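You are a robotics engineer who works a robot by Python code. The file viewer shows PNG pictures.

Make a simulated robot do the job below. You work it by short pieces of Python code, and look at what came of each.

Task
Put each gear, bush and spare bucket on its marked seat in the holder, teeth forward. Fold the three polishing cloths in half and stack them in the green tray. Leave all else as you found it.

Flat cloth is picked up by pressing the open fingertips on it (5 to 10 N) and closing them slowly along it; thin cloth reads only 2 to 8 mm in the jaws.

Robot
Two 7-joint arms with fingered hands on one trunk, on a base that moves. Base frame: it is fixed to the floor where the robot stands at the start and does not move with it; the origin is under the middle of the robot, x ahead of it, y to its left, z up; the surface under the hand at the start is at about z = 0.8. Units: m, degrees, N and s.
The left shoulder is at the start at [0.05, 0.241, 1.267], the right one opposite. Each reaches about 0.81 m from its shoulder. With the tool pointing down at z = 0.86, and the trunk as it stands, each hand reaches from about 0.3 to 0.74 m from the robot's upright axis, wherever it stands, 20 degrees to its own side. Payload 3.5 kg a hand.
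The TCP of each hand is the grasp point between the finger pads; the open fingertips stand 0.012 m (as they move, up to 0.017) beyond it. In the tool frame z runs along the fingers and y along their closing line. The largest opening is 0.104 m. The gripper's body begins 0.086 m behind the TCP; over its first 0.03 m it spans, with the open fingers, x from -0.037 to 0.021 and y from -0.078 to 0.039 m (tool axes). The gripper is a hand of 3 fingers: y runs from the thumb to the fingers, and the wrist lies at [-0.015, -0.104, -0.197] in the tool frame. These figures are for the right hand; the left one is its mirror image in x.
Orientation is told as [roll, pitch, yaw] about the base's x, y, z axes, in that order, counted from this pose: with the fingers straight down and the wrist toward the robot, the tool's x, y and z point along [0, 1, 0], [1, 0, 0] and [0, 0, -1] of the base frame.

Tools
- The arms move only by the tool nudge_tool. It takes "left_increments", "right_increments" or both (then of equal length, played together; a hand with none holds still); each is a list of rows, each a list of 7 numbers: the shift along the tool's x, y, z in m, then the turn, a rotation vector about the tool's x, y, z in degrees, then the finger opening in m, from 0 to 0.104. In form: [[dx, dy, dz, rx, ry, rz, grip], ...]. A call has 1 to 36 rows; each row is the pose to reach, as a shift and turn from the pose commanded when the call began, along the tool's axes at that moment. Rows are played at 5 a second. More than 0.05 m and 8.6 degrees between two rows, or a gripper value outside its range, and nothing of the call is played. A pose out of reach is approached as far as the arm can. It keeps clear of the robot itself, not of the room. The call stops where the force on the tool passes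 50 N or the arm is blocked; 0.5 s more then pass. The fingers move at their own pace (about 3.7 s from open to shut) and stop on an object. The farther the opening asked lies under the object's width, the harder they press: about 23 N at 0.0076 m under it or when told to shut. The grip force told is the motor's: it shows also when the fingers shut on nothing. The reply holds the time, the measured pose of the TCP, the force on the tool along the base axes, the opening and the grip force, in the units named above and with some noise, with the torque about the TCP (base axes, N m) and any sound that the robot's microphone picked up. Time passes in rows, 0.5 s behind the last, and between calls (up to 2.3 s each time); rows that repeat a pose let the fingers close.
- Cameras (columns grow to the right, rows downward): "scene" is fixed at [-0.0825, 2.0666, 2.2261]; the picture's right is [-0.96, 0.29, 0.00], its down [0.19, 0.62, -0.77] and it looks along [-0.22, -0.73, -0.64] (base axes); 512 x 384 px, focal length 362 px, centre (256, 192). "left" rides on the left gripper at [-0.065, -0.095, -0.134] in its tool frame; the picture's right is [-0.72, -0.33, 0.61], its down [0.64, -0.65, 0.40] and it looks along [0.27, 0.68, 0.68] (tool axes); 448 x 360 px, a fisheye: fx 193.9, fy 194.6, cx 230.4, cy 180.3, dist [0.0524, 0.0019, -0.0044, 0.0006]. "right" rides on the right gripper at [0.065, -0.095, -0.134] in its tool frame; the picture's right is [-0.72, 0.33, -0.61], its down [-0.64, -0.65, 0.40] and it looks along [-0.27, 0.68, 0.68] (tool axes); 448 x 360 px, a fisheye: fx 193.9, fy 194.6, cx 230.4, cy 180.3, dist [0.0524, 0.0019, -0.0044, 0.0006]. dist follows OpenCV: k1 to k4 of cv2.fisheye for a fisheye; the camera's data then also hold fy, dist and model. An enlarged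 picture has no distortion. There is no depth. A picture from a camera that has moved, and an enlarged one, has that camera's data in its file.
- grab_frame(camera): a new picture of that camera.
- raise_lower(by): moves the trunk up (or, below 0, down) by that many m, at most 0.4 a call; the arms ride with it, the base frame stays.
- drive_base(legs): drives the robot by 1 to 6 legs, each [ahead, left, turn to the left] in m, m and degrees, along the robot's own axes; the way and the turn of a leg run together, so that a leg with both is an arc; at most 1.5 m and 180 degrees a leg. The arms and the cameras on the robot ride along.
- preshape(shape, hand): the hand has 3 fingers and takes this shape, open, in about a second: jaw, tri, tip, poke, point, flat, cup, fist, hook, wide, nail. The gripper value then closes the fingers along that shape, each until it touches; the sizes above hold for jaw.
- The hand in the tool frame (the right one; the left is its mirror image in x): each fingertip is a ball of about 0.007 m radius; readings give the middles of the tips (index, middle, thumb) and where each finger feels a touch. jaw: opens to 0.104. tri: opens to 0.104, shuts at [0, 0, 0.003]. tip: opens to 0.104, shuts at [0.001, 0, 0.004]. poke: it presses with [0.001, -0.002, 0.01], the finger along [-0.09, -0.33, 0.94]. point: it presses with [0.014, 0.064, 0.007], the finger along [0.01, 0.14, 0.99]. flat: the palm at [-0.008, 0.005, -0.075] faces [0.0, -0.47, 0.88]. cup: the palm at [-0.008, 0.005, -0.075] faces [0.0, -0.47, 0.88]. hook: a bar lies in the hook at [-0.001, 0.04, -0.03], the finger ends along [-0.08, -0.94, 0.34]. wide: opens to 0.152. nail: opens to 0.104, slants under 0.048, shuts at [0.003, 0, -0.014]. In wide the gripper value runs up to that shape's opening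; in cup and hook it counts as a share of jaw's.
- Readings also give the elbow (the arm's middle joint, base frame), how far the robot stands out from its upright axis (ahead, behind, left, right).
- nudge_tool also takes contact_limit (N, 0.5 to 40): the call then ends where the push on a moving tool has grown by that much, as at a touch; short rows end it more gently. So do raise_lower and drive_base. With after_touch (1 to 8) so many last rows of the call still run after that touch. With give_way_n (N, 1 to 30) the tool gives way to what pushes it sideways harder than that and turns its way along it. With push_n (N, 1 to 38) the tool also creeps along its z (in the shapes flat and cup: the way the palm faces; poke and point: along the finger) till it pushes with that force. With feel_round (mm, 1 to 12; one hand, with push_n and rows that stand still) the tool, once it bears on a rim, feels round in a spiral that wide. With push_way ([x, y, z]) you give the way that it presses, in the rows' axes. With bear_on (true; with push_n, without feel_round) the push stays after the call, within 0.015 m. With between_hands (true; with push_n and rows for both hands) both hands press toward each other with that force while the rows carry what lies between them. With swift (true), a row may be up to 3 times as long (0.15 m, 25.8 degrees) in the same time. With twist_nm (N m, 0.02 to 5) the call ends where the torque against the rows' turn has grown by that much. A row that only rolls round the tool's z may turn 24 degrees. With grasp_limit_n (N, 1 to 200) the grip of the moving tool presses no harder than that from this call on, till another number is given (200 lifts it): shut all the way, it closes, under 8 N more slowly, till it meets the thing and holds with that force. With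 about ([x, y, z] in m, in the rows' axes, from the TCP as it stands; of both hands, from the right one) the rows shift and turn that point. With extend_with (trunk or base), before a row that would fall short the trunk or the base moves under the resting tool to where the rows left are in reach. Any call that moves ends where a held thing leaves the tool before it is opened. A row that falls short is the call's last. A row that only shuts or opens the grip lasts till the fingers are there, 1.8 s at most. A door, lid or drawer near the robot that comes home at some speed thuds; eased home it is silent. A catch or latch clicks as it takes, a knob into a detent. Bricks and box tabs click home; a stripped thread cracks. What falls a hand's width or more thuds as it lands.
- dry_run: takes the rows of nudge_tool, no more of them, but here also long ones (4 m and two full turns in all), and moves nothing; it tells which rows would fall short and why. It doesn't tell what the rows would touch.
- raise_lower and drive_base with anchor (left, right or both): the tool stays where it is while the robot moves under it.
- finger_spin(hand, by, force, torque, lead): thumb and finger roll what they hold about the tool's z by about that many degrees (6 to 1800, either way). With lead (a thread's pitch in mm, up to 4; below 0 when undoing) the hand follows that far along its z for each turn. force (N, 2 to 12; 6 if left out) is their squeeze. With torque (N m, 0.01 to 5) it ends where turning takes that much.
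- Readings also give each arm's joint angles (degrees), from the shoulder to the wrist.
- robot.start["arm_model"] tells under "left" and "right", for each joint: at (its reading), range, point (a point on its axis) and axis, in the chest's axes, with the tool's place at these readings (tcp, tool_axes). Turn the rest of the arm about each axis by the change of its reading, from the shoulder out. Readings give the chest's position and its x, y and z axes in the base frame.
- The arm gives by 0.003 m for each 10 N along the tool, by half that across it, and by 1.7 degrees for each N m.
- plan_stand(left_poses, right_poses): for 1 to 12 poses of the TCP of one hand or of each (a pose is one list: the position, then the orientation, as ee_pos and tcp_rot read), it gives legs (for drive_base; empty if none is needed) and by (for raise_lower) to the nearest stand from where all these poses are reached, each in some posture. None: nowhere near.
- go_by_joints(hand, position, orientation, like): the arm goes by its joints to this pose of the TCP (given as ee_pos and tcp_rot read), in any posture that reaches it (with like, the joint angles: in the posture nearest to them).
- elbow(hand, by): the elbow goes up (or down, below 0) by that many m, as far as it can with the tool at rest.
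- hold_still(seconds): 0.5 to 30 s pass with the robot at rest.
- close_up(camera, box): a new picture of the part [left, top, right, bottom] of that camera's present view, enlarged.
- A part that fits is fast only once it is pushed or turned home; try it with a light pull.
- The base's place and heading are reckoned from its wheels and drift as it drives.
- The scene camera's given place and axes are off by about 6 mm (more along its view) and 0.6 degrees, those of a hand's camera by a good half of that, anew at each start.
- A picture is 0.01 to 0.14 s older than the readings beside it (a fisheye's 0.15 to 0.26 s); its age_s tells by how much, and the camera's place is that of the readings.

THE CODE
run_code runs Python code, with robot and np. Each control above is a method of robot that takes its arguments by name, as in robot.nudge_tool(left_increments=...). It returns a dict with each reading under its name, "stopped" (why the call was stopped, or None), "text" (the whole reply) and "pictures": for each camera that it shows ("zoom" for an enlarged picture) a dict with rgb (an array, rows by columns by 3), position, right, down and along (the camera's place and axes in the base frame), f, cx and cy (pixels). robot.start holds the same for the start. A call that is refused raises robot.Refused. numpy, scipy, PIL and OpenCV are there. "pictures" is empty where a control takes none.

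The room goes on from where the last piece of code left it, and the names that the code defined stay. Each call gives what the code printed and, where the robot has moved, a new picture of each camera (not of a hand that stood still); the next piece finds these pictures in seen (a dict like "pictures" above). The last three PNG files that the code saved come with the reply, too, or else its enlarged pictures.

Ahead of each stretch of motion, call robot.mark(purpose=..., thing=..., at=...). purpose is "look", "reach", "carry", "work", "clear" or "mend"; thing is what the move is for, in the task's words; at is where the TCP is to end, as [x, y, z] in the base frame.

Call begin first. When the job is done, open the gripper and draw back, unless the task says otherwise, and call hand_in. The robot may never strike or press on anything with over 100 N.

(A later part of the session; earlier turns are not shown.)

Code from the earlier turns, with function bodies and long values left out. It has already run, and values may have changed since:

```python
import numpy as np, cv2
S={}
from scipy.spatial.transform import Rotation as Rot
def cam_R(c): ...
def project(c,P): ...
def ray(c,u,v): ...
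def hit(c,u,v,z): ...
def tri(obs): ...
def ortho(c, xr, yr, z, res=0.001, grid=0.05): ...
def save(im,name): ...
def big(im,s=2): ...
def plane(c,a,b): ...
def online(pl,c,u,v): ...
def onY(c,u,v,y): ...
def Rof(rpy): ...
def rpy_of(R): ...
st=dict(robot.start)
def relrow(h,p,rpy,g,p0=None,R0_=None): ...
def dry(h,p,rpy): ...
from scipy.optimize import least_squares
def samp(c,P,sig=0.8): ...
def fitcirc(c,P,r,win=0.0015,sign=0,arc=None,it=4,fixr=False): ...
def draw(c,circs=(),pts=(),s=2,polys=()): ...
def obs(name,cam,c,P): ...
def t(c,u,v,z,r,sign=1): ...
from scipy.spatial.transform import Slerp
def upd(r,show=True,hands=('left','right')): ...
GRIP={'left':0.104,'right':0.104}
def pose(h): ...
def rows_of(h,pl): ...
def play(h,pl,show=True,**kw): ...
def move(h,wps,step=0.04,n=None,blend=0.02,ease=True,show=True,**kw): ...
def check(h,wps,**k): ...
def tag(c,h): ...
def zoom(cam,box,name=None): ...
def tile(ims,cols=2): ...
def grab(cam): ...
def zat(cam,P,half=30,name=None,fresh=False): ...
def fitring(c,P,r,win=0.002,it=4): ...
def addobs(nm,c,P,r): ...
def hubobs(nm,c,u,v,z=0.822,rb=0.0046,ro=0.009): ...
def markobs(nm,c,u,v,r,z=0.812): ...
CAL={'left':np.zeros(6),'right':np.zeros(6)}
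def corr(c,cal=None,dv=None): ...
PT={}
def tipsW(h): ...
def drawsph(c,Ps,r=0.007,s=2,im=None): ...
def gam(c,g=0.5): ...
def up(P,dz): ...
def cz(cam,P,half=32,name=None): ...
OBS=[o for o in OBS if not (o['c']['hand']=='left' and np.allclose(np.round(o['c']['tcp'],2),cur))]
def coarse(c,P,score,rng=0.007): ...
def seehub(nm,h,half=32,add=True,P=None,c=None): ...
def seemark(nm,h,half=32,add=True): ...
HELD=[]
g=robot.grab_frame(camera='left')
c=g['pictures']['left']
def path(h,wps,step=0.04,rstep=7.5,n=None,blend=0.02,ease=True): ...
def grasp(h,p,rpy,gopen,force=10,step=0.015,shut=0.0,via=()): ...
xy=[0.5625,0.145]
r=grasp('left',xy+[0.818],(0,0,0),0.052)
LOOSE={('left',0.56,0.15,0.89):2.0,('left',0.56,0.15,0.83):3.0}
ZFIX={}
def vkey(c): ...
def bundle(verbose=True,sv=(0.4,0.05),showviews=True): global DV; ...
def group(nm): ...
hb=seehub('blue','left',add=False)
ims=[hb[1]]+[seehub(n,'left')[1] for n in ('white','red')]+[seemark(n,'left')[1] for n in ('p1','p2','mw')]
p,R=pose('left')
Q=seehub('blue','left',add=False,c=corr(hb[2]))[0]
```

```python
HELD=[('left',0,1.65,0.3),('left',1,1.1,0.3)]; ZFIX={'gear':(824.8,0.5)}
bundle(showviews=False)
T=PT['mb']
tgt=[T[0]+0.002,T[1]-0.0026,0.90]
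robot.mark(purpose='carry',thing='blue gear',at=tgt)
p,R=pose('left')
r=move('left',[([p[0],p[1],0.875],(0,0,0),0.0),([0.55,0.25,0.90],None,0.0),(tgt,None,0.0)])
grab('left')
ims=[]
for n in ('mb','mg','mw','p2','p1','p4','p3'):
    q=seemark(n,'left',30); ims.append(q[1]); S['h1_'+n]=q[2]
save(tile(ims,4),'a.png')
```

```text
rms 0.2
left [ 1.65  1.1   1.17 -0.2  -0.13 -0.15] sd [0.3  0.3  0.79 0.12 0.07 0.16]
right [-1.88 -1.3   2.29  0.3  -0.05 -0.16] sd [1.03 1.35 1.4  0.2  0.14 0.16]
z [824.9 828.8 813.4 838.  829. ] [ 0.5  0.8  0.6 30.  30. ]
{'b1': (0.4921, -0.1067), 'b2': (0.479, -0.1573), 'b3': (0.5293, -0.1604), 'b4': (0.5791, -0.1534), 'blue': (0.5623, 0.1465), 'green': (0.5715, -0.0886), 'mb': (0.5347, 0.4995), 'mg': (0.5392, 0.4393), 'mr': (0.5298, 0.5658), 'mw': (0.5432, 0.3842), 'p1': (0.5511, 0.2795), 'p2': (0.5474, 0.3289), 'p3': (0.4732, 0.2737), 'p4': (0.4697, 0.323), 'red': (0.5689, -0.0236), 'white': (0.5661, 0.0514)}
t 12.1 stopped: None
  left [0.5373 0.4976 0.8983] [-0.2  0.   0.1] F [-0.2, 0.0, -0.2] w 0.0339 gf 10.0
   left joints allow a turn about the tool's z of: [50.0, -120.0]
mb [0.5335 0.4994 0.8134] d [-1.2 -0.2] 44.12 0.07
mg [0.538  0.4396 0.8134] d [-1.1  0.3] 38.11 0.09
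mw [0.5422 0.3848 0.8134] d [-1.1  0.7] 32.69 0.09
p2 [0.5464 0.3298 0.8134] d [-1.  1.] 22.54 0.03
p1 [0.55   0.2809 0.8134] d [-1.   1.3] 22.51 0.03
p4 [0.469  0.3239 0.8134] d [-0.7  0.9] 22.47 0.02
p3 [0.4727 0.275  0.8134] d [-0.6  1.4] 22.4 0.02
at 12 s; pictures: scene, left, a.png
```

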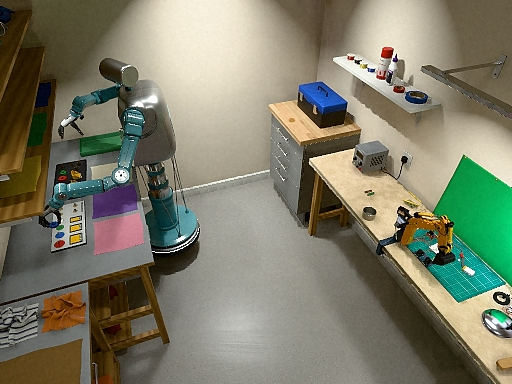

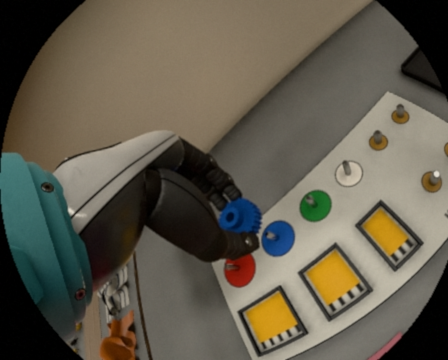

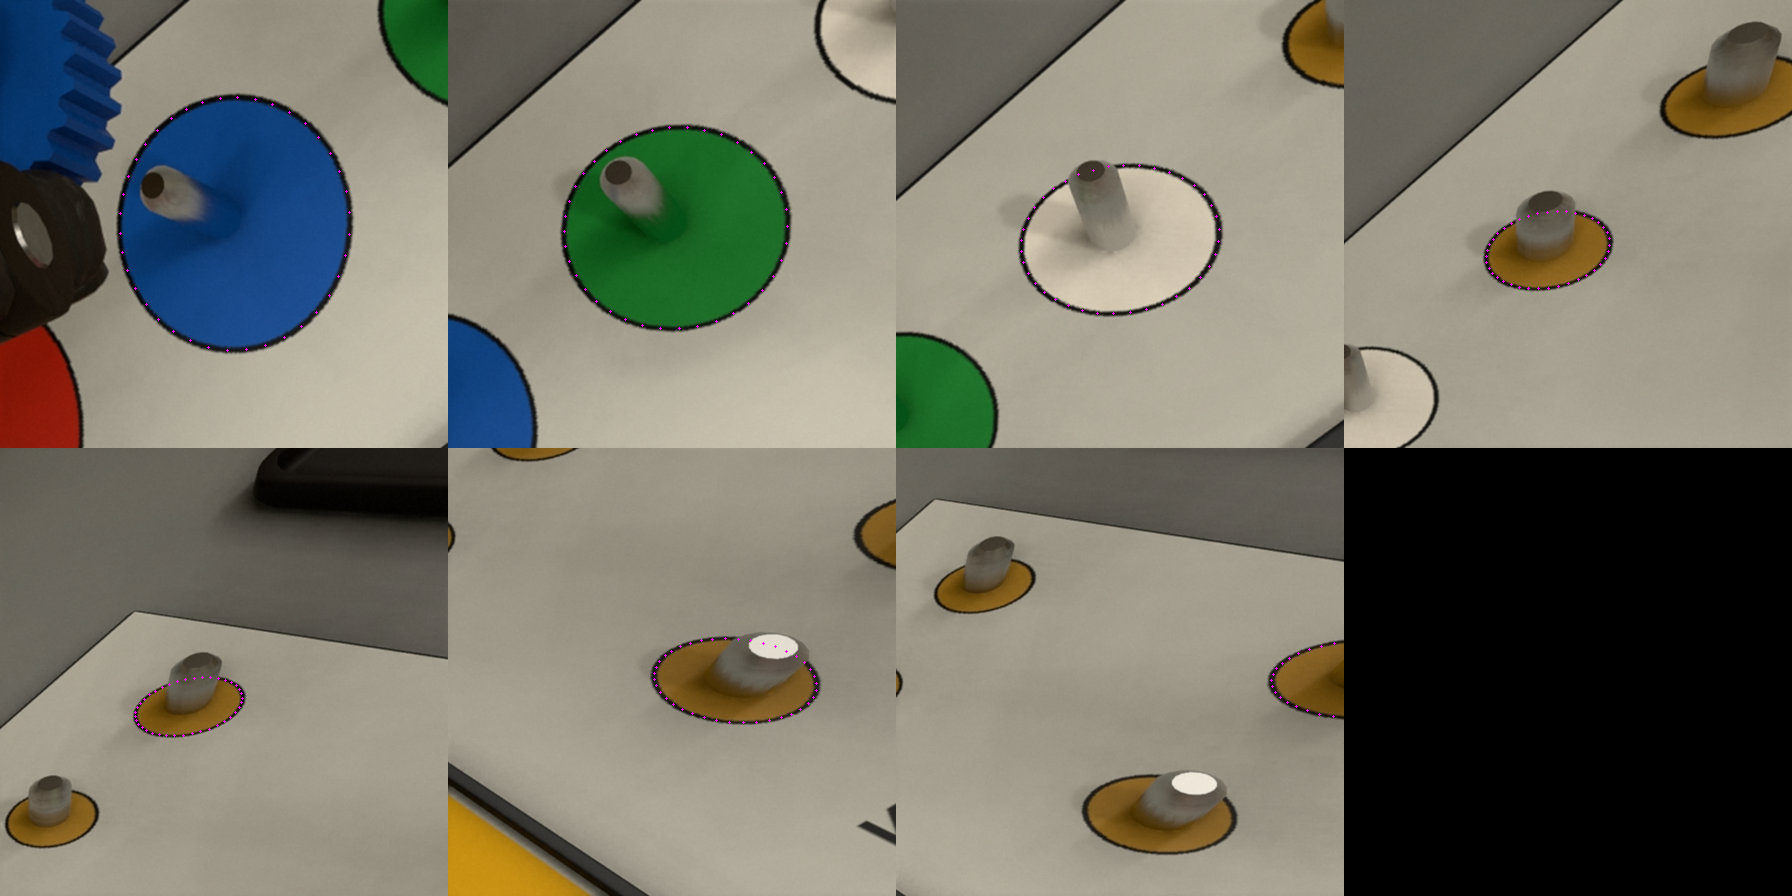

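```python
def tipobs(nm,c,u,v,fit=True,sign=0):
    c=corr(c); g=group(nm); z=0.838 if g=='gtip' else 0.829; r=0.002 if g=='gtip' else 0.003
    P=hit(c,u,v,z)
    if fit:
        Q,rr,e=fitcirc(c,P,r,win=0.0007,sign=sign,it=3)
        print(nm,Q.round(4),round(rr*2000,2),round(e,2),np.round((Q-P)[:2]*1000,1)); P=Q; r=rr
    addobs(nm,c,P,r); return draw(c,[(P,r)],s=1)
for nm,k,u,v,sg in [('tgb','h1_mb',153,186,1),('tgg','h1_mg',170,173,1),('tgw','h1_mw',195,171,1),('tp2','h1_p2',202,202,1),('tp1','h1_p1',199,213,1),('tp4','h1_p4',325,198,-1),('tp3','l1_pegs',272.5,357,-1),('tp4','l1_pegs',165.5,429,-1)]:
    tipobs(nm,S[k],u,v,sign=sg)
def crop(c,u,v,h=30,s=7):
    im=gam(c,0.7)['rgb']; im=np.pad(im,((h,h),(h,h),(0,0)))[int(v):int(v)+2*h,int(u):int(u)+2*h]; return big(im,s)
L=[('l1_pegs',33,219),('l1_gpegs',293,127),('l1_gpegs',228,183),('l1_gpegs',164,237),('l1_gpegs',100,293),('l0_red',152,175),('l0_pegs',186,117),('l0_pegs',91,209),('l0_pegs',297,275),('l0_pegs',183,376),('r0_pegs',10,231),('r0_pegs',36,359)]
save(tile([crop(S[k],u,v) for k,u,v in L],4),'a.png')
p,R=pose('left')
Q=seehub('blue','left',add=False,P=p+R@np.array([0.0027,-0.0004,-0.0068]))[0]; print('in tool',(R.T@(Q-p)).round(4))
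```

```text
tgb [0.5351 0.5007 0.838 ] 4.2 0.03 [0.1 0. ]
tgg [0.5397 0.4399 0.838 ] 4.23 0.02 [ 0.  -0.1]
tgw [0.5439 0.3842 0.838 ] 4.28 0.03 [0.  0.1]
tp2 [0.5487 0.3278 0.829 ] 5.9 0.04 [ 0.2 -0.1]
tp1 [0.5524 0.2778 0.829 ] 5.94 0.05 [ 0.4 -0.1]
tp4 [0.4686 0.3217 0.829 ] 6.1 0.02 [-0.1  0.1]
tp3 [0.4729 0.2735 0.829 ] 6.1 0.05 [-0.3  0.1]
tp4 [0.4692 0.3238 0.829 ] 5.93 0.03 [-0.4 -0.1]
blue [0.5364 0.5006 0.9051] d [-0.5  0.3] 9.35 18.06 0.02 0.02
in tool [ 0.003  -0.0009 -0.0068]
at 12 s; pictures: a.png
```

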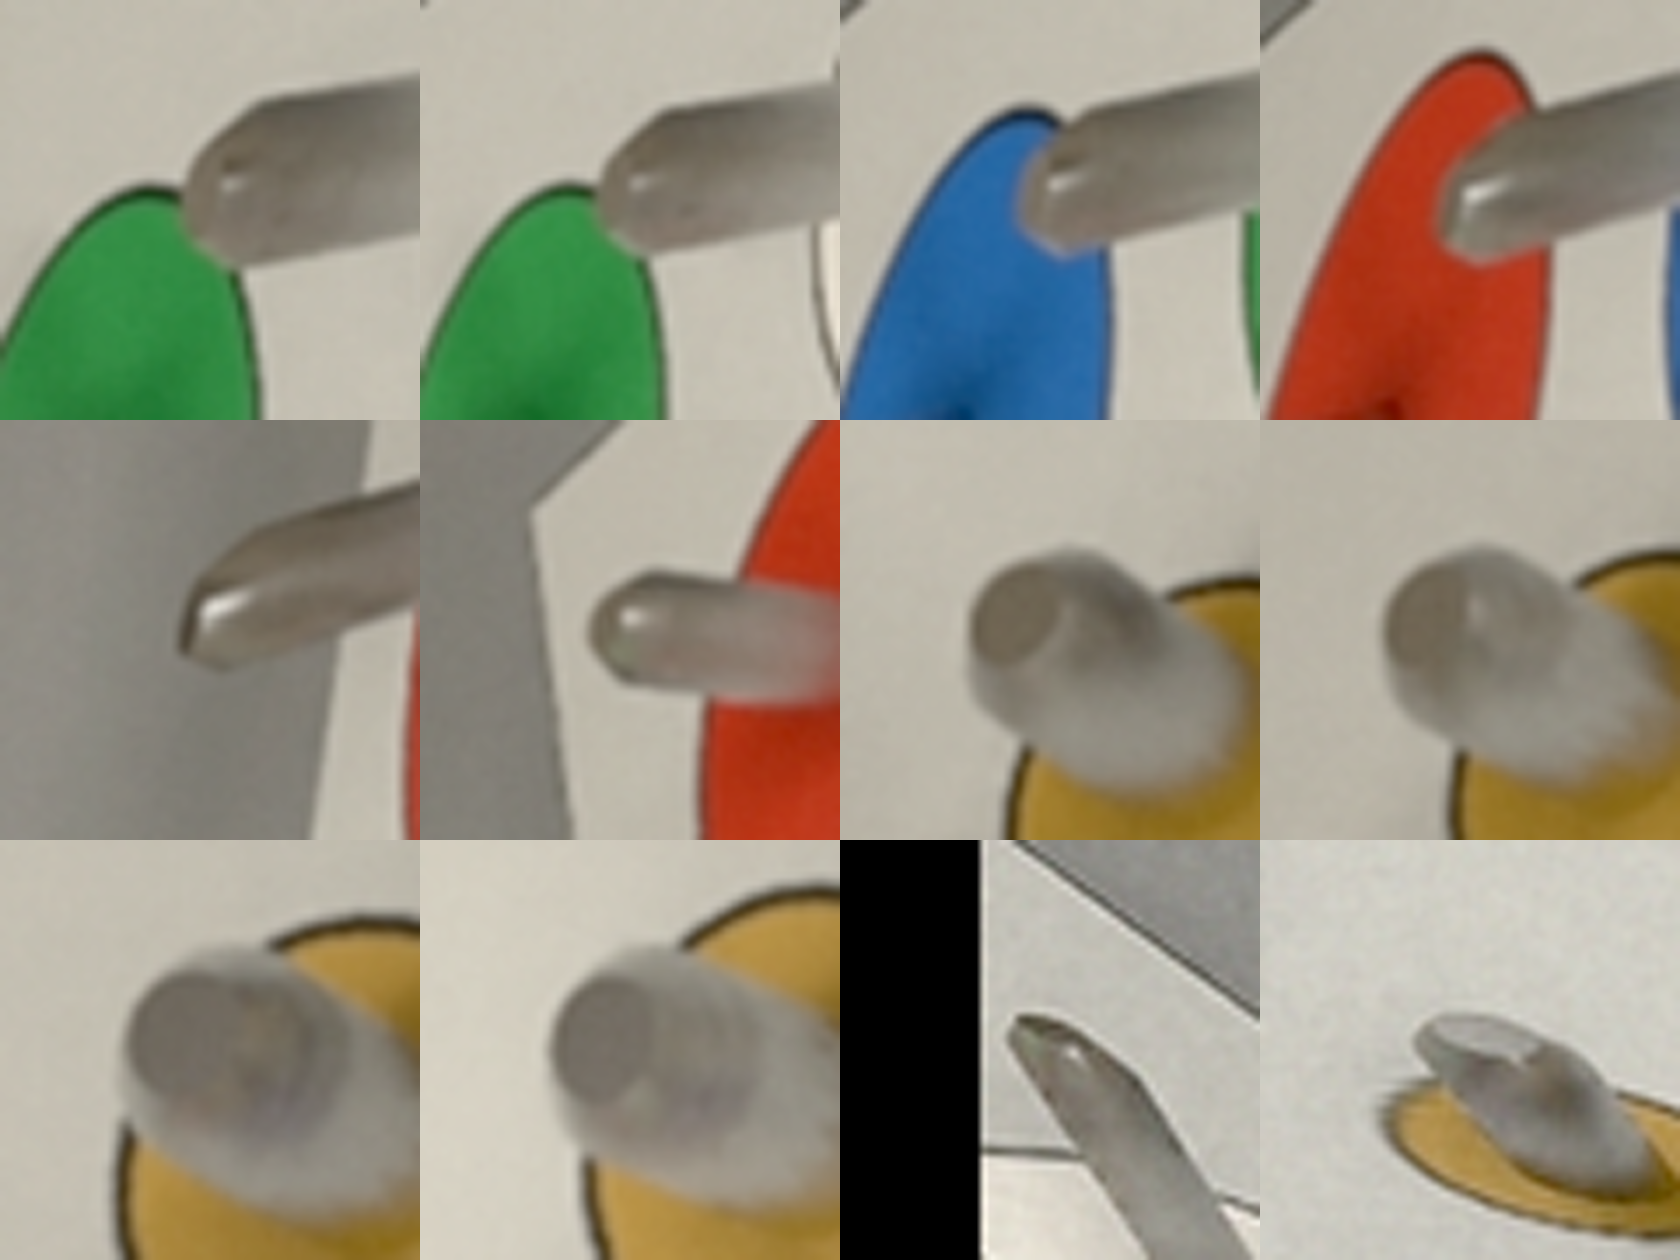

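```python
picks=[('tgw',0,202,188),('tgw',1,616-420,188),('tgg',2,1035-840,188),('tgb',3,1456-1260,196),('tgr',4,197,617-420),('tgr',5,610-420,630-420),('tp1',6,1017-840,616-420),('tp2',7,1428-1260,616-420),('tp3',8,184,1040-840),('tp4',9,603-420,1040-840),('tgw',10,1040-840,1028-840),('tp3',11,1485-1260,1036-840)]
for nm,i,a,b in picks:
    k,u,v=L[i]; tipobs(nm,S[k],u-30+a/7,v-30+b/7,fit=False)
bundle()
for m,t_ in [('mw','tgw'),('mg','tgg'),('mb','tgb'),('mr','tgr'),('p1','tp1'),('p2','tp2'),('p3','tp3'),('p4','tp4')]: print(m,((PT[t_]-PT[m])*1000).round(1))
```

```text
rms 0.36
left [ 1.64  1.1   0.82 -0.18 -0.18 -0.22] sd [0.3  0.3  0.68 0.07 0.05 0.09]
right [-1.23 -1.01  1.1   0.39 -0.19 -0.16] sd [0.95 1.22 1.2  0.17 0.11 0.11]
z [824.9 828.5 813.2 838.9 830.9] [0.5 0.8 0.6 0.6 0.6]
{'b1': (0.4924, -0.107), 'b2': (0.4793, -0.1578), 'b3': (0.5297, -0.1608), 'b4': (0.5797, -0.1538), 'blue': (0.5622, 0.1466), 'green': (0.5718, -0.0887), 'mb': (0.5339, 0.4994), 'mg': (0.5385, 0.4393), 'mr': (0.5289, 0.5657), 'mw': (0.5427, 0.3843), 'p1': (0.5508, 0.2797), 'p2': (0.547, 0.329), 'p3': (0.4729, 0.2738), 'p4': (0.4692, 0.323), 'red': (0.5691, -0.0236), 'tgb': (0.5351, 0.5005), 'tgg': (0.5398, 0.4397), 'tgr': (0.5295, 0.567), 'tgw': (0.544, 0.384), 'tp1': (0.552, 0.2782), 'tp2': (0.5483, 0.328), 'tp3': (0.4722, 0.2723), 'tp4': (0.4685, 0.3219), 'white': (0.5661, 0.0515)}
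('left', 0.38, 0.25, 1.0) [-0.02  0.11 -0.14  0.04 -0.01 -0.02]
('left', 0.54, 0.5, 0.9) [ 0.06 -0.06  0.57 -0.01 -0.02 -0.05]
('left', 0.56, 0.14, 0.82) [-0.   -0.04 -0.28 -0.04  0.01  0.02]
('left', 0.56, 0.15, 0.83) [ 0.1  -0.31 -4.6  -0.03  0.    0.02]
('left', 0.56, 0.15, 0.89) [-0.28  0.78 -0.55  0.04  0.02  0.03]
('right', 0.46, -0.14, 1.04) [-0.03 -0.03 -0.03 -0.    0.01  0.  ]
mw [ 1.3 -0.3 25.6]
mg [ 1.2  0.4 25.6]
mb [ 1.2  1.1 25.6]
mr [ 0.6  1.2 25.6]
p1 [ 1.3 -1.5 17.7]
p2 [ 1.3 -1.  17.7]
p3 [-0.8 -1.5 17.7]
p4 [-0.7 -1.1 17.7]
at 12 s; pictures: none, as the robot has not moved
```

```python
def lower(h,xy,z0,z1,rpy,limit=6,dz=0.004):
    g=GRIP[h]
    move(h,[(list(xy)+[z0],rpy,g)],step=0.02,show=True)
    p,R=pose(h)
    zs=np.arange(p[2]-dz,z1-1e-6,-dz); zs=np.r_[zs,z1] if zs[-1]-z1>0.0005 else zs
    pl=[(np.array(list(xy)+[z]),Rof(rpy),g) for z in zs]
    return play(h,pl,contact_limit=limit)
xy=PT['tgb'][:2]-(Rof((0,0,0))@np.array([0.003,-0.0009,0]))[:2]
robot.mark(purpose='carry',thing='blue gear',at=list(xy)+[0.826])
r=lower('left',xy,0.858,0.823,(0,0,0))
print(st['left_fingertips'],st.get('left_touch'))
grab('left'); p,R=pose('left'); z=zat('left',p,40)
```

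```text
t 13.2 stopped: None
  left [0.5357 0.4972 0.8578] [-0.2  0.   0.1] F [-0.3, -0.4, 0.2] w 0.0339 gf 10.2
   left joints allow a turn about the tool's z of: [40.0, -110.0]
t 15.3 stopped: None
  left [0.5361 0.4976 0.825 ] [ 0.3 -0.2 -0.4] F [-0.3, 0.4, 2.0] w 0.0339 gf 9.9
   left joints allow a turn about the tool's z of: [30.0, -100.0]
[[-0.0061, 0.0231, 0.0037], [0.0115, 0.0247, 0.0036], [-0.0008, -0.0251, 0.0034]] [[-0.0051, 0.0184, 0.0039], [0.0103, 0.0187, 0.0042], [0.0021, -0.0215, 0.0032]]
at 15 s; pictures: scene, left, 096_zoom.png
```

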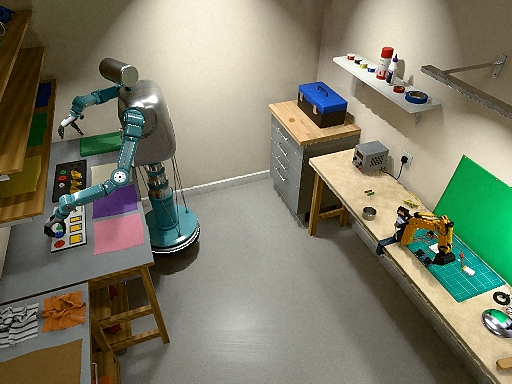

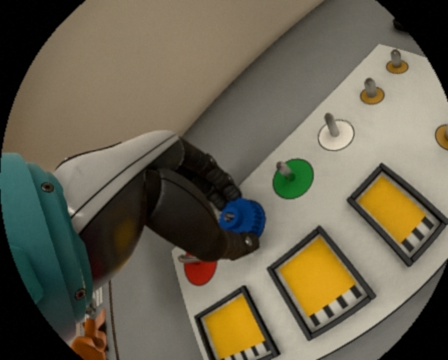

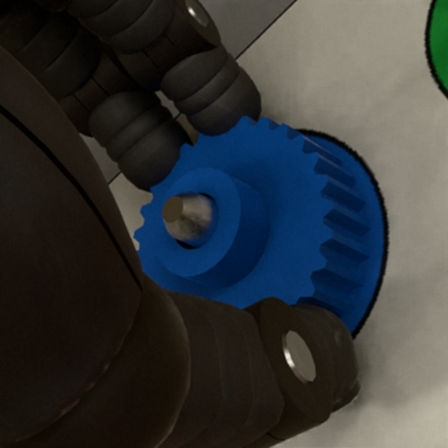

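```python
FR0={'n':(0.463,0.395),'m':(0.458,0.467),'w':(0.452,0.55)}
for k,(x,y) in FR0.items(): cz('left',(x,y,0.815),55,'f1_'+k)
robot.mark(purpose='clear',thing='blue gear',at=[0.536,0.4976,0.87])
def release(h,g,**kw):
    p,R=pose(h)
    return play(h,[(p,R,g)],**kw)
release('left',0.052)
P=PT['white']; tg=[P[0],P[1]-0.002]
robot.mark(purpose='reach',thing='white gear',at=tg+[0.818])
p,R=pose('left')
r=move('left',[([p[0],p[1],0.878],(0,0,0),0.052),([0.56,0.12,0.882],None,0.042),(tg+[0.875],None,0.042),(tg+[0.845],None,0.042)],blend=0.015)
grab('left')
ims=[seehub(n,'left')[1] for n in ('white','red','green')]
save(tile(ims,3),'a.png')
save(tile([ortho(corr(S['f1_'+k]),(x-0.05,x+0.05),(y-0.05,y+0.05),0.8132,0.0002,0.01) for k,(x,y) in FR0.items()][::-1],3),'b.png')
```

```text
t 16.7 stopped: None
  left [0.5357 0.4974 0.8235] [ 0.3 -0.1 -0.4] F [-0.3, 0.1, 0.3] w 0.0514 gf 0.0
   left joints allow a turn about the tool's z of: [30.0, -100.0]
t 20.2 stopped: None
  left [0.5676 0.0495 0.845 ] [ 0.  -0.1  0.2] F [-0.9, 0.4, 0.3] w 0.0423 gf 0.2
   left joints allow a turn about the tool's z of: [80.0, -60.0]
white [0.5659 0.0516 0.8249] d [-0.2  0.1] 9.29 18.03 0.02 0.03
red [ 0.5689 -0.023   0.8249] d [-0.3  0.6] 9.28 17.91 0.02 0.02
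green [ 0.5714 -0.0876  0.8249] d [-0.4  1.1] 9.24 18.0 0.03 0.04
at 20 s; pictures: scene, left, a.png, b.png
```

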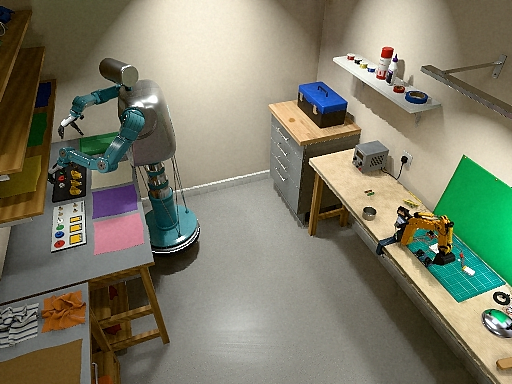

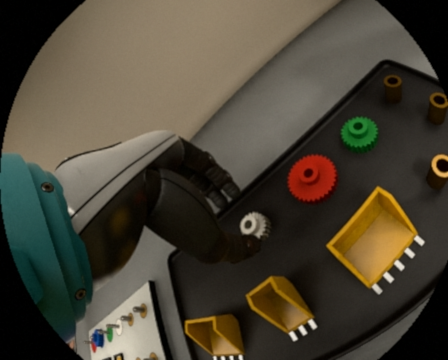

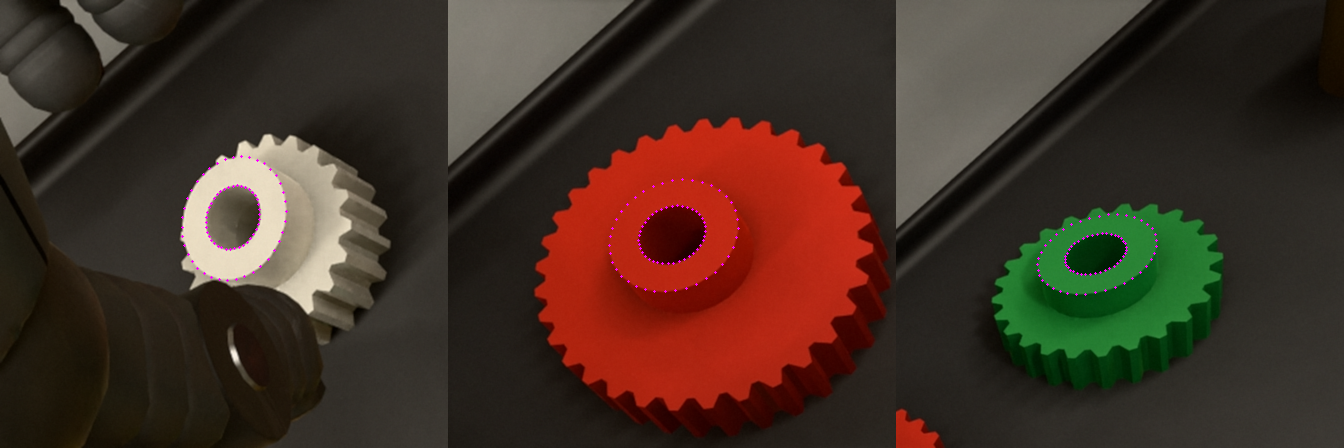

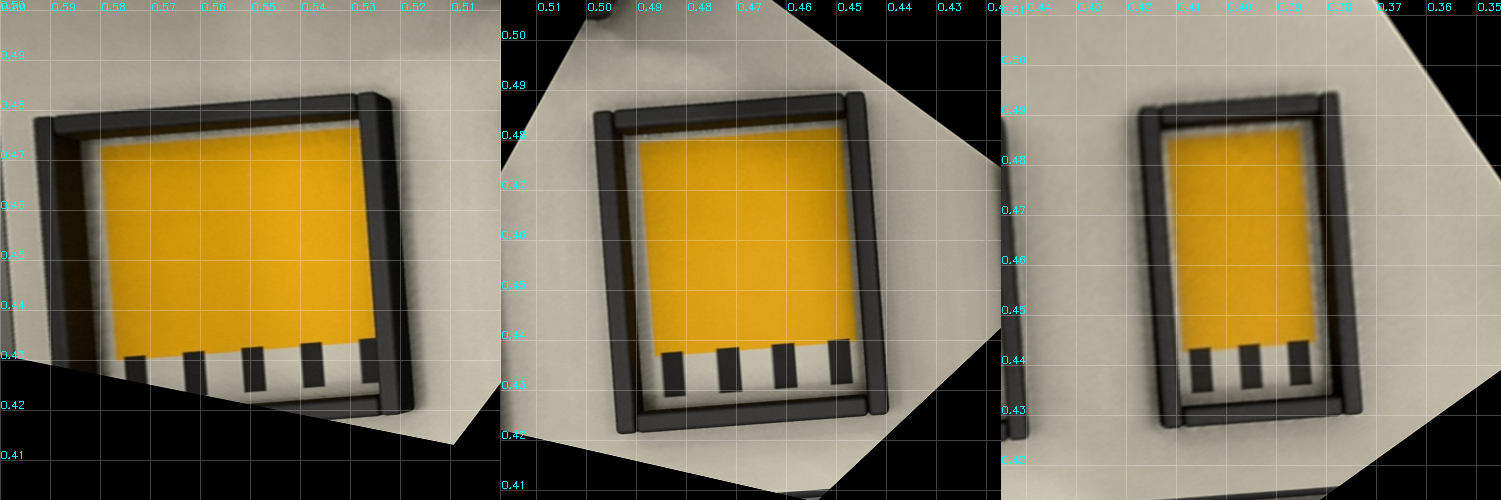

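```python
def inhand(h,nm,ztool):
    grab(h); p,R=pose(h); sx=0.0025 if h=='left' else -0.0025
    q=seehub(nm,h,add=False,P=p+R@np.array([sx,0,ztool])); o=R.T@(q[0]-p)
    print('in tool',o.round(4),'touch',st.get(h+'_touch')); return o,q[1]
robot.mark(purpose='reach',thing='white gear',at=[0.5662,0.0493,0.818])
r=grasp('left',[0.5662,0.0493,0.818],(0,0,0),0.042)
off,im=inhand('left','white',pose('left')[0][2]-0.8249); save(im,'a.png')
```

```text
t 23.0 stopped: None
  left [0.5665 0.0495 0.819 ] [0.1 0.3 0.2] F [-0.5, 0.5, 0.5] w 0.0213 gf 7.1
   left joints allow a turn about the tool's z of: [80.0, -50.0]
[[-0.006, 0.0167, 0.0037], [0.0117, 0.0185, 0.0047], [-0.0005, -0.0217, 0.0034]]
white [0.5661 0.0532 0.8249] d [-0.4  1.2] 9.38 18.14 0.03 0.02
in tool [ 0.0037 -0.0004 -0.0059] touch [[-0.0027, 0.0121, 0.0038], [0.0104, 0.0125, 0.0049], [0.0011, -0.0155, 0.0033]]
at 23 s; pictures: scene, left, a.png
```

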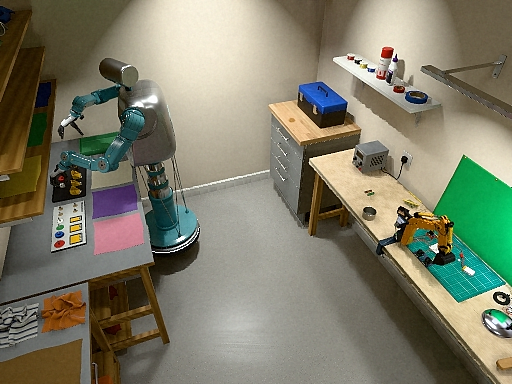

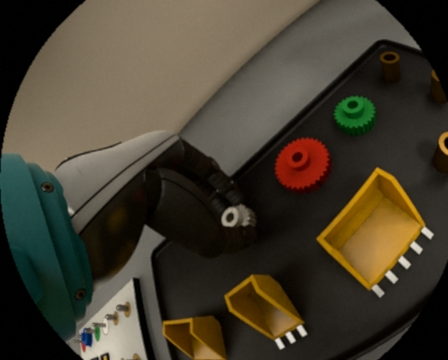

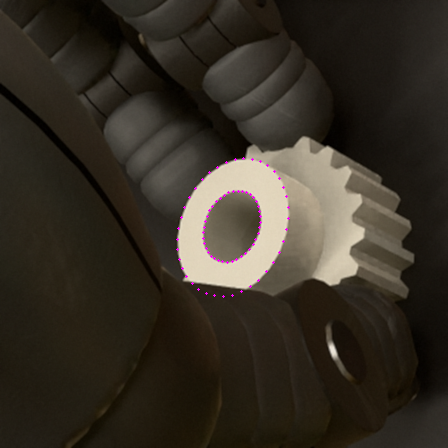

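```python
def carry(h,peg,off,rpy,zh,ztop=0.885,zlift=0.872):
    p,R=pose(h); xy=PT[peg][:2]-(Rof(rpy)@np.r_[off[:2],0])[:2]
    d=xy-p[:2]; u=d/np.linalg.norm(d); rp0=rpy_of(R); rp0=np.array([0,0,rp0[2]]); rpy=np.array(rpy,float)
    w=[([p[0],p[1],zlift],rp0,None),(list(p[:2]+0.04*u)+[ztop],rp0+(rpy-rp0)*0.1,None),(list(xy-0.03*u)+[ztop],rp0+(rpy-rp0)*0.95,None),(list(xy)+[zh+0.008],rpy,None),(list(xy)+[zh],rpy,None)]
    return move(h,w,blend=0.015)
def seat(h,peg,off,rpy,z1,limit=6,dz=0.004):
    p,R=pose(h); xy=PT[peg][:2]-(Rof(rpy)@np.r_[off[:2],0])[:2]
    print('lateral correction mm',((xy-p[:2])*1000).round(1))
    zs=np.arange(p[2]-dz*0.6,z1-1e-6,-dz); zs=np.r_[zs,z1] if zs[-1]-z1>0.0005 else zs
    pl=[(np.array(list(xy)+[z]),Rof(rpy),GRIP[h]) for z in zs]
    return play(h,pl,contact_limit=limit)
robot.mark(purpose='carry',thing='white gear',at=[0.5444,0.3803,0.826])
carry('left','tgw',off,(0,0,0),0.863)
off2,im=inhand('left','white',off[2])
if np.linalg.norm(off2-off)<0.0015:
    seat('left','tgw',off2,(0,0,0),0.8245)
grab('left'); z=zat('left',pose('left')[0],40); save(tile([im,z]),'a.png')
```

```text
t 26.1 stopped: None
  left [0.5454 0.3803 0.8611] [-0.3 -0.1 -0.2] F [-0.2, 0.1, -0.3] w 0.022 gf 6.8
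   left joints allow a turn about the tool's z of: [70.0, -120.0]
white [0.5441 0.384  0.867 ] d [-1.3  1.1] 9.33 18.03 0.03 0.05
in tool [ 0.0036 -0.0013 -0.0059] touch [[-0.003, 0.0128, 0.0046], [0.0083, 0.0129, 0.0042], [0.0017, -0.0155, 0.003]]
lateral correction mm [-0.  0.]
t 28.5 stopped: None
  left [0.5454 0.3803 0.8259] [ 0.2 -0.3  0.1] F [0.2, 0.7, 2.1] w 0.0213 gf 7.2
   left joints allow a turn about the tool's z of: [60.0, -110.0]
at 29 s; pictures: scene, left, a.png
```

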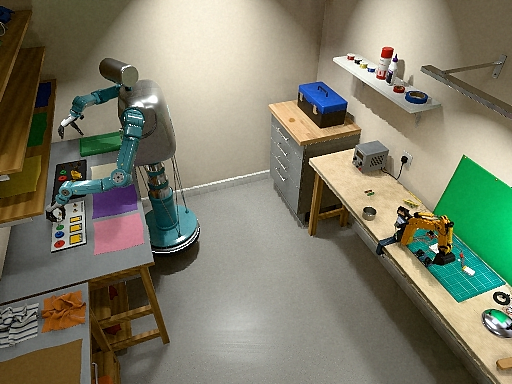

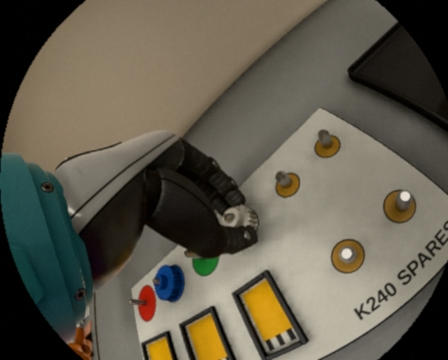

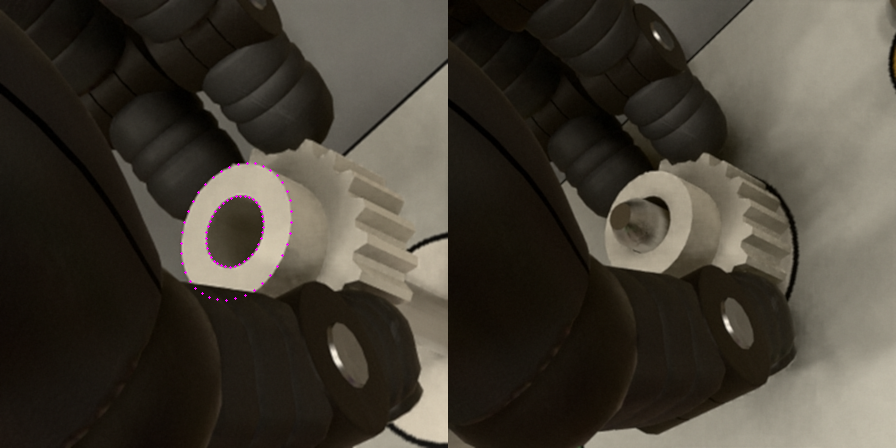

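```python
for nm,yaws in [('green',(-25,-35,-50)),('red',(-50,-60,-70)),('b1',(-20,-40)),('b2',(-30,-50)),('b3',(-35,-50,-65)),('b4',(-40,-55,-70))]:
    for y in yaws:
        for z in (0.818,0.885):
            print(nm,y,z,dry('left',list(PT[nm][:2])+[z],(0,0,y)).split('\n')[0][:170])
```

```text
green -25 0.818 every row is in reach
green -25 0.885 every row is in reach
green -35 0.818 every row is in reach
green -35 0.885 every row is in reach
green -50 0.818 every row is in reach
green -50 0.885 every row is in reach
red -50 0.818 every row is in reach
red -50 0.885 every row is in reach
red -60 0.818 every row is in reach
red -60 0.885 every row is in reach
red -70 0.818 every row is in reach
red -70 0.885 every row is in reach
b1 -20 0.818 every row is in reach
b1 -20 0.885 every row is in reach
b1 -40 0.818 every row is in reach
b1 -40 0.885 every row is in reach
b2 -30 0.818 every row is in reach
b2 -30 0.885 left hand would fall short: row 1 (row 1: the arm would meet the other arm; short by 0.006 m and 0.0 degrees; the last pose is in reach with the trunk moved by 0.05 m; wi
b2 -50 0.818 every row is in reach
b2 -50 0.885 every row is in reach
b3 -35 0.818 every row is in reach
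b3 -35 0.885 every row is in reach
b3 -50 0.818 every row is in reach
b3 -50 0.885 every row is in reach
b3 -65 0.818 left hand would fall short: row 1 (row 1: joint 2 at its end (1 is at the shoulder); short by 0.021 m and 2.0 degrees; the last pose is in reach with the trunk moved by -
b3 -65 0.885 every row is in reach
b4 -40 0.818 left hand would fall short: row 1 (row 1: the arm is stretched; short by 0.049 m and 4.0 degrees; the last pose is in reach with the trunk moved by -0.15 m; with extend_w
b4 -40 0.885 left hand would fall short: row 1 (row 1: joint 2 at its end (1 is at the shoulder); short by 0.01 m and 1.0 degrees; the last pose is in reach with the trunk moved by -0
b4 -55 0.818 left hand would fall short: row 1 (row 1: the arm is stretched; short by 0.064 m and 7.0 degrees; the last pose is in reach with the trunk moved by -0.15 m; with extend_w
b4 -55 0.885 left hand would fall short: row 1 (row 1: joint 2 at its end (1 is at the shoulder); short by 0.023 m and 2.0 degrees; the last pose is in reach with the trunk moved by -
b4 -70 0.818 left hand would fall short: row 1 (row 1: the arm is stretched; short by 0.087 m and 11.0 degrees; the last pose is in reach with the trunk moved by -0.2 m; with extend_w
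b4 -70 0.885 left hand would fall short: row 1 (row 1: the arm is stretched; short by 0.049 m and 6.0 degrees; the last pose is in reach with the trunk moved by -0.2 m; with extend_wi
at 29 s; pictures: scene
```

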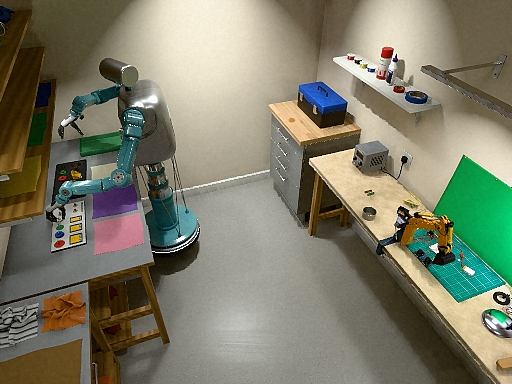

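```python
robot.mark(purpose='clear',thing='white gear',at=[0.5454,0.3803,0.875])
release('left',0.040)
robot.mark(purpose='clear',thing='room for the left hand at the green gear',at=[0.39,-0.27,1.01])
r=robot.go_by_joints(hand='right',position=[0.39,-0.27,1.01],orientation=[0,0,0],like=[12,23,-3,143,19,-109,21]); upd(r,hands=('right',))
print(st['right_elbow'],st['stands out'])
rp=(0,0,-25); P=np.array([0.5715,-0.0881]); tg=list(P-(Rof(rp)@np.array([0.0025,-0.0005,0]))[:2])
p,R=pose('left')
w=[([p[0],p[1],0.878],(0,0,0),0.040),([0.565,-0.04,0.882],(0,0,-23),0.047),(tg+[0.875],rp,0.047),(tg+[0.845],rp,0.047)]
ck=check('left',w,blend=0.015); print(ck)
if ck.startswith('every'):
    robot.mark(purpose='reach',thing='green gear',at=tg+[0.818])
    r=move('left',w,blend=0.015)
    grab('left')
    ims=[seehub(n,'left')[1] for n in ('green','b4','b3','b1')]
    save(tile(ims,4),'a.png')
    bundle()
```

```text
t 29.9 stopped: None
  left [0.5454 0.3802 0.825 ] [ 0.2 -0.2  0.1] F [0.7, 0.2, 0.2] w 0.0388 gf 0.0
   left joints allow a turn about the tool's z of: [60.0, -110.0]
t 32.1 stopped: None
  right [ 0.3901 -0.2697  1.01  ] [ 0.2 -0.2 -0.1] F [0.9, 0.8, -0.2] w 0.1036 gf 0.0
[0.114, -0.448, 1.056] [0.61, 0.24, 0.5, 0.52]
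every row is in reach
t 36.0 stopped: None
  left [ 0.5695 -0.0907  0.8451] [ -0.3   0.1 -25. ] F [-0.3, -0.1, 0.6] w 0.0451 gf 0.1
   left joints allow a turn about the tool's z of: [30.0, -30.0]
green [ 0.5722 -0.0869  0.8249] d [0.3 1.9] 9.34 18.13 0.02 0.02
b4 [ 0.58   -0.152   0.8285] d [0.3 1.8] 11.75 18.14 0.04 0.02
b3 [ 0.5299 -0.159   0.8285] d [0.2 1.9] 11.79 18.16 0.02 0.02
b1 [ 0.4926 -0.1052  0.8285] d [0.2 1.8] 11.78 18.18 0.02 0.02
rms 0.36
left [ 1.65  1.22  1.01 -0.18 -0.17 -0.26] sd [0.29 0.3  0.6  0.07 0.04 0.06]
right [-0.77 -0.63  2.4   0.34 -0.12 -0.21] sd [0.78 1.01 1.03 0.15 0.1  0.08]
z [824.9 828.8 813.2 838.8 830.8] [0.5 0.7 0.6 0.6 0.6]
{'b1': (0.4924, -0.1059), 'b2': (0.4795, -0.1565), 'b3': (0.5296, -0.1594), 'b4': (0.5795, -0.1524), 'blue': (0.5621, 0.147), 'green': (0.5718, -0.0876), 'mb': (0.5339, 0.4995), 'mg': (0.5385, 0.4395), 'mr': (0.5288, 0.5659), 'mw': (0.5427, 0.3845), 'p1': (0.5508, 0.28), 'p2': (0.547, 0.3292), 'p3': (0.473, 0.274), 'p4': (0.4693, 0.3232), 'red': (0.5691, -0.0228), 'tgb': (0.5351, 0.5006), 'tgg': (0.5397, 0.4399), 'tgr': (0.5294, 0.5672), 'tgw': (0.544, 0.3841), 'tp1': (0.5521, 0.2785), 'tp2': (0.5483, 0.3283), 'tp3': (0.4723, 0.2725), 'tp4': (0.4686, 0.3221), 'white': (0.5661, 0.0521)}
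('left', 0.38, 0.25, 1.0) [ 0.2   0.06 -0.39  0.06 -0.02 -0.01]
('left', 0.54, 0.5, 0.9) [-0.03 -0.04  0.57 -0.01 -0.01 -0.05]
('left', 0.56, 0.14, 0.82) [ 0.1   0.33 -0.39 -0.03  0.    0.02]
('left', 0.56, 0.15, 0.83) [ 0.18  0.13 -4.7  -0.03 -0.    0.02]
('left', 0.56, 0.15, 0.89) [-0.2   1.15 -0.81  0.06  0.02  0.02]
('left', 0.57, -0.09, 0.85) [-0.08 -0.64 -0.21 -0.03  0.01 -0.01]
('left', 0.57, 0.05, 0.84) [-0.17  0.15  0.67 -0.   -0.01  0.01]
('right', 0.46, -0.14, 1.04) [-0.02 -0.02 -0.06 -0.    0.01  0.01]
at 36 s; pictures: scene, right, left, a.png
```

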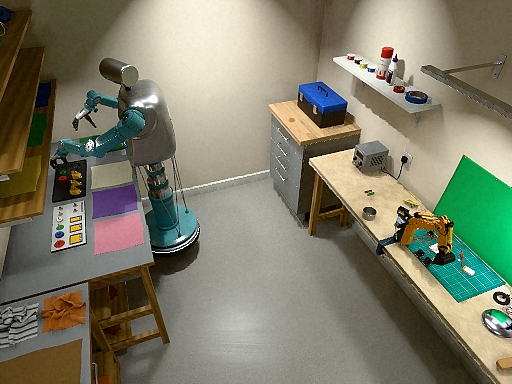

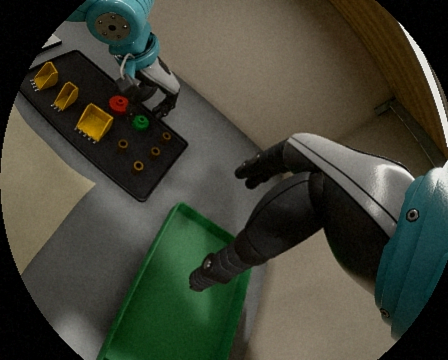

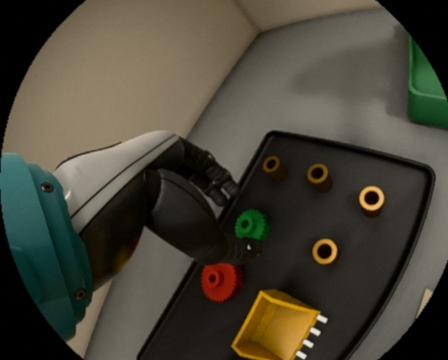

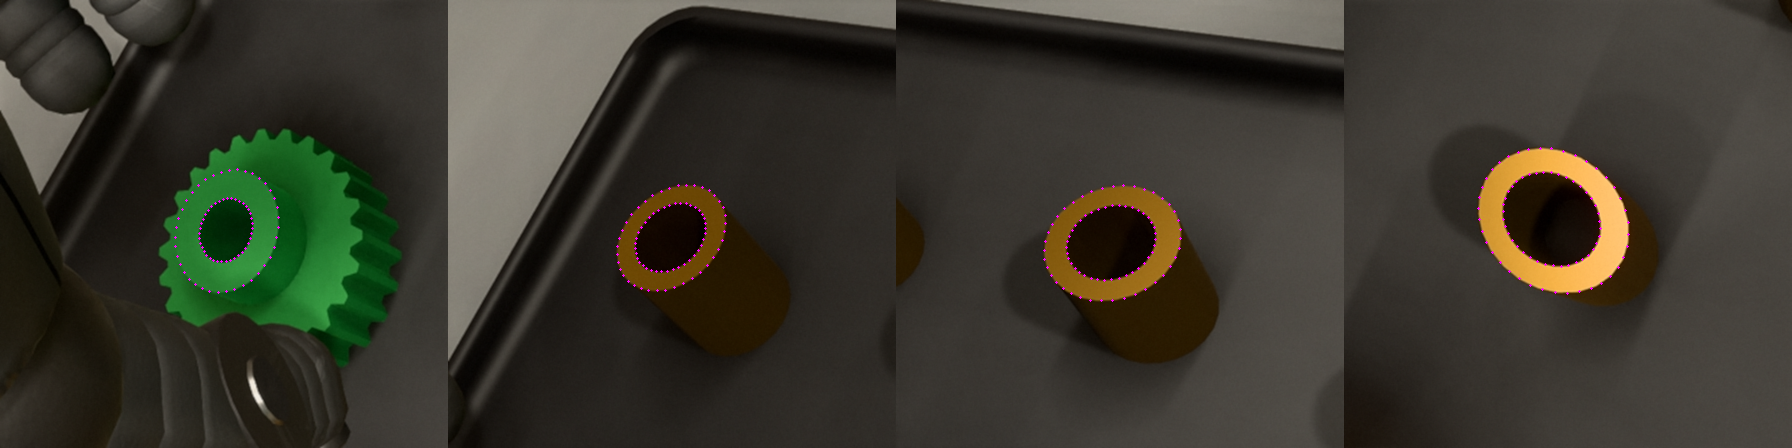

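```python
rp=(0,0,-25); P=np.array([0.5722,-0.0869]); tg=list(P-(Rof(rp)@np.array([0.0028,-0.0005,0]))[:2])
robot.mark(purpose='reach',thing='green gear',at=tg+[0.818])
r=grasp('left',tg+[0.8178],rp,0.047)
zg=pose('left')[0][2]
off,im0=inhand('left','green',zg-0.8249)
if 0.022<st['left_grip_width']<0.036:
    robot.mark(purpose='carry',thing='green gear',at=[0.54,0.437,0.826])
    carry('left','tgg',off,(0,0,0),0.863)
    off2,im=inhand('left','green',off[2])
    if np.linalg.norm(off2-off)<0.0015:
        seat('left','tgg',off2,(0,0,0),zg+0.0058)
    grab('left'); z=zat('left',pose('left')[0],40); save(tile([im0,im,z],3),'a.png')
```

```text
t 38.8 stopped: None
  left [ 0.572  -0.0893  0.8181] [  0.2   0.1 -25. ] F [-0.6, -0.3, 0.0] w 0.0269 gf 7.7
   left joints allow a turn about the tool's z of: [10.0, -20.0]
[[-0.0065, 0.0198, 0.005], [0.0122, 0.0217, 0.003], [-0.0004, -0.0237, 0.0034]]
green [ 0.5727 -0.0862  0.8249] d [-0.3  0.8] 9.31 18.09 0.04 0.02
in tool [ 0.0031 -0.0006 -0.0068] touch [[-0.005, 0.015, 0.0044], [0.0096, 0.0157, 0.0037], [0.0011, -0.0183, 0.0036]]
t 42.8 stopped: None
  left [0.541  0.4374 0.8618] [-0.1  0.  -0.2] F [0.6, -0.1, 0.1] w 0.0255 gf 10.4
   left joints allow a turn about the tool's z of: [0.0, -120.0]
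green [0.54   0.4411 0.8686] d [-1.   1.2] 9.37 18.19 0.04 0.04
in tool [ 0.0037 -0.001  -0.0068] touch [[-0.0046, 0.0154, 0.0047], [0.0103, 0.0167, 0.0038], [0.0018, -0.0174, 0.0037]]
lateral correction mm [-0.2 -1.2]
t 45.2 stopped: None
  left [0.5409 0.4362 0.8248] [0.  0.  0.2] F [0.3, 1.6, 1.3] w 0.0273 gf 10.2
   left joints allow a turn about the tool's z of: [0.0, -110.0]
at 45 s; pictures: scene, left, a.png
```

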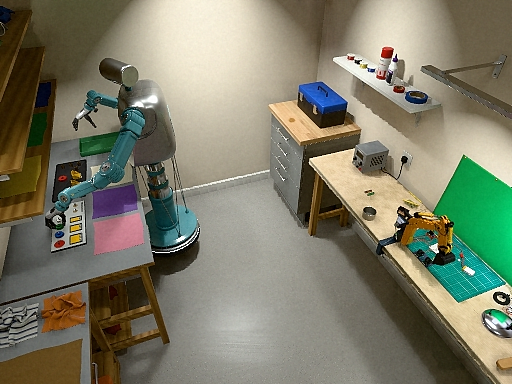

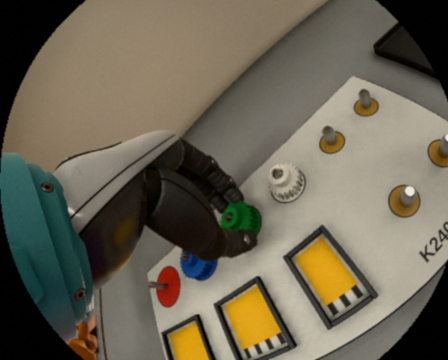

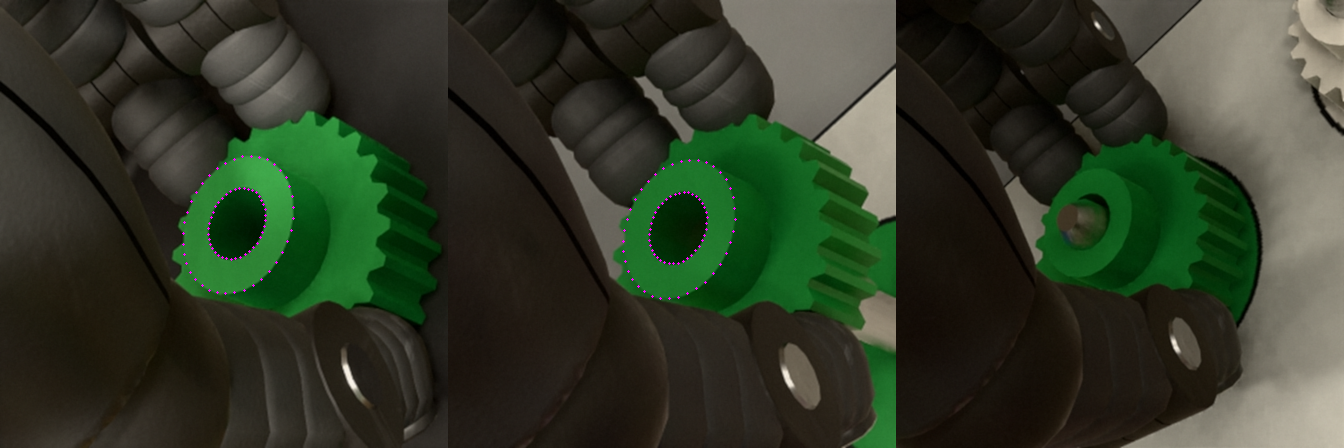

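```python
print(st['left_joint angles'],st['left_elbow'])
robot.mark(purpose='clear',thing='green gear',at=[0.541,0.436,0.875])
release('left',0.046)
rp=(0,0,-50); P=PT['red'][:2]; tg=list(P-(Rof(rp)@np.array([0.0028,-0.0005,0]))[:2])
p,R=pose('left')
w=[([p[0],p[1],0.878],(0,0,0),0.048),([0.562,0.02,0.882],(0,0,-47),0.06),(tg+[0.875],rp,0.06),(tg+[0.845],rp,0.06)]
ck=check('left',w,blend=0.015); print(ck)
if ck.startswith('every'):
    robot.mark(purpose='reach',thing='red gear',at=tg+[0.818])
    r=move('left',w,blend=0.015)
    grab('left')
    q=seehub('red','left'); save(q[1],'a.png')
    print(st['left_joint angles'],st['left_elbow'])
```

```text
[50.4, 57.9, -70.5, 71.6, 57.5, -30.0, 25.1] [0.187, 0.482, 1.146]
t 46.5 stopped: None
  left [0.5406 0.435  0.8239] [0.  0.1 0.2] F [-0.1, 0.1, 0.4] w 0.0444 gf 0.0
   left joints allow a turn about the tool's z of: [0.0, -110.0]
every row is in reach
t 50.3 stopped: None
  left [ 0.5661 -0.0248  0.8452] [ -0.1   0.1 -49.8] F [-0.4, 0.9, 0.4] w 0.0588 gf 0.0
   left joints allow a turn about the tool's z of: [20.0, -90.0]
red [ 0.5682 -0.0212  0.8249] d [-0.9  1.6] 9.31 17.99 0.02 0.02
[63.8, 6.7, -79.3, 54.4, 62.7, -40.7, -2.8] [0.312, 0.247, 1.116]
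at 50 s; pictures: scene, left, a.png
```

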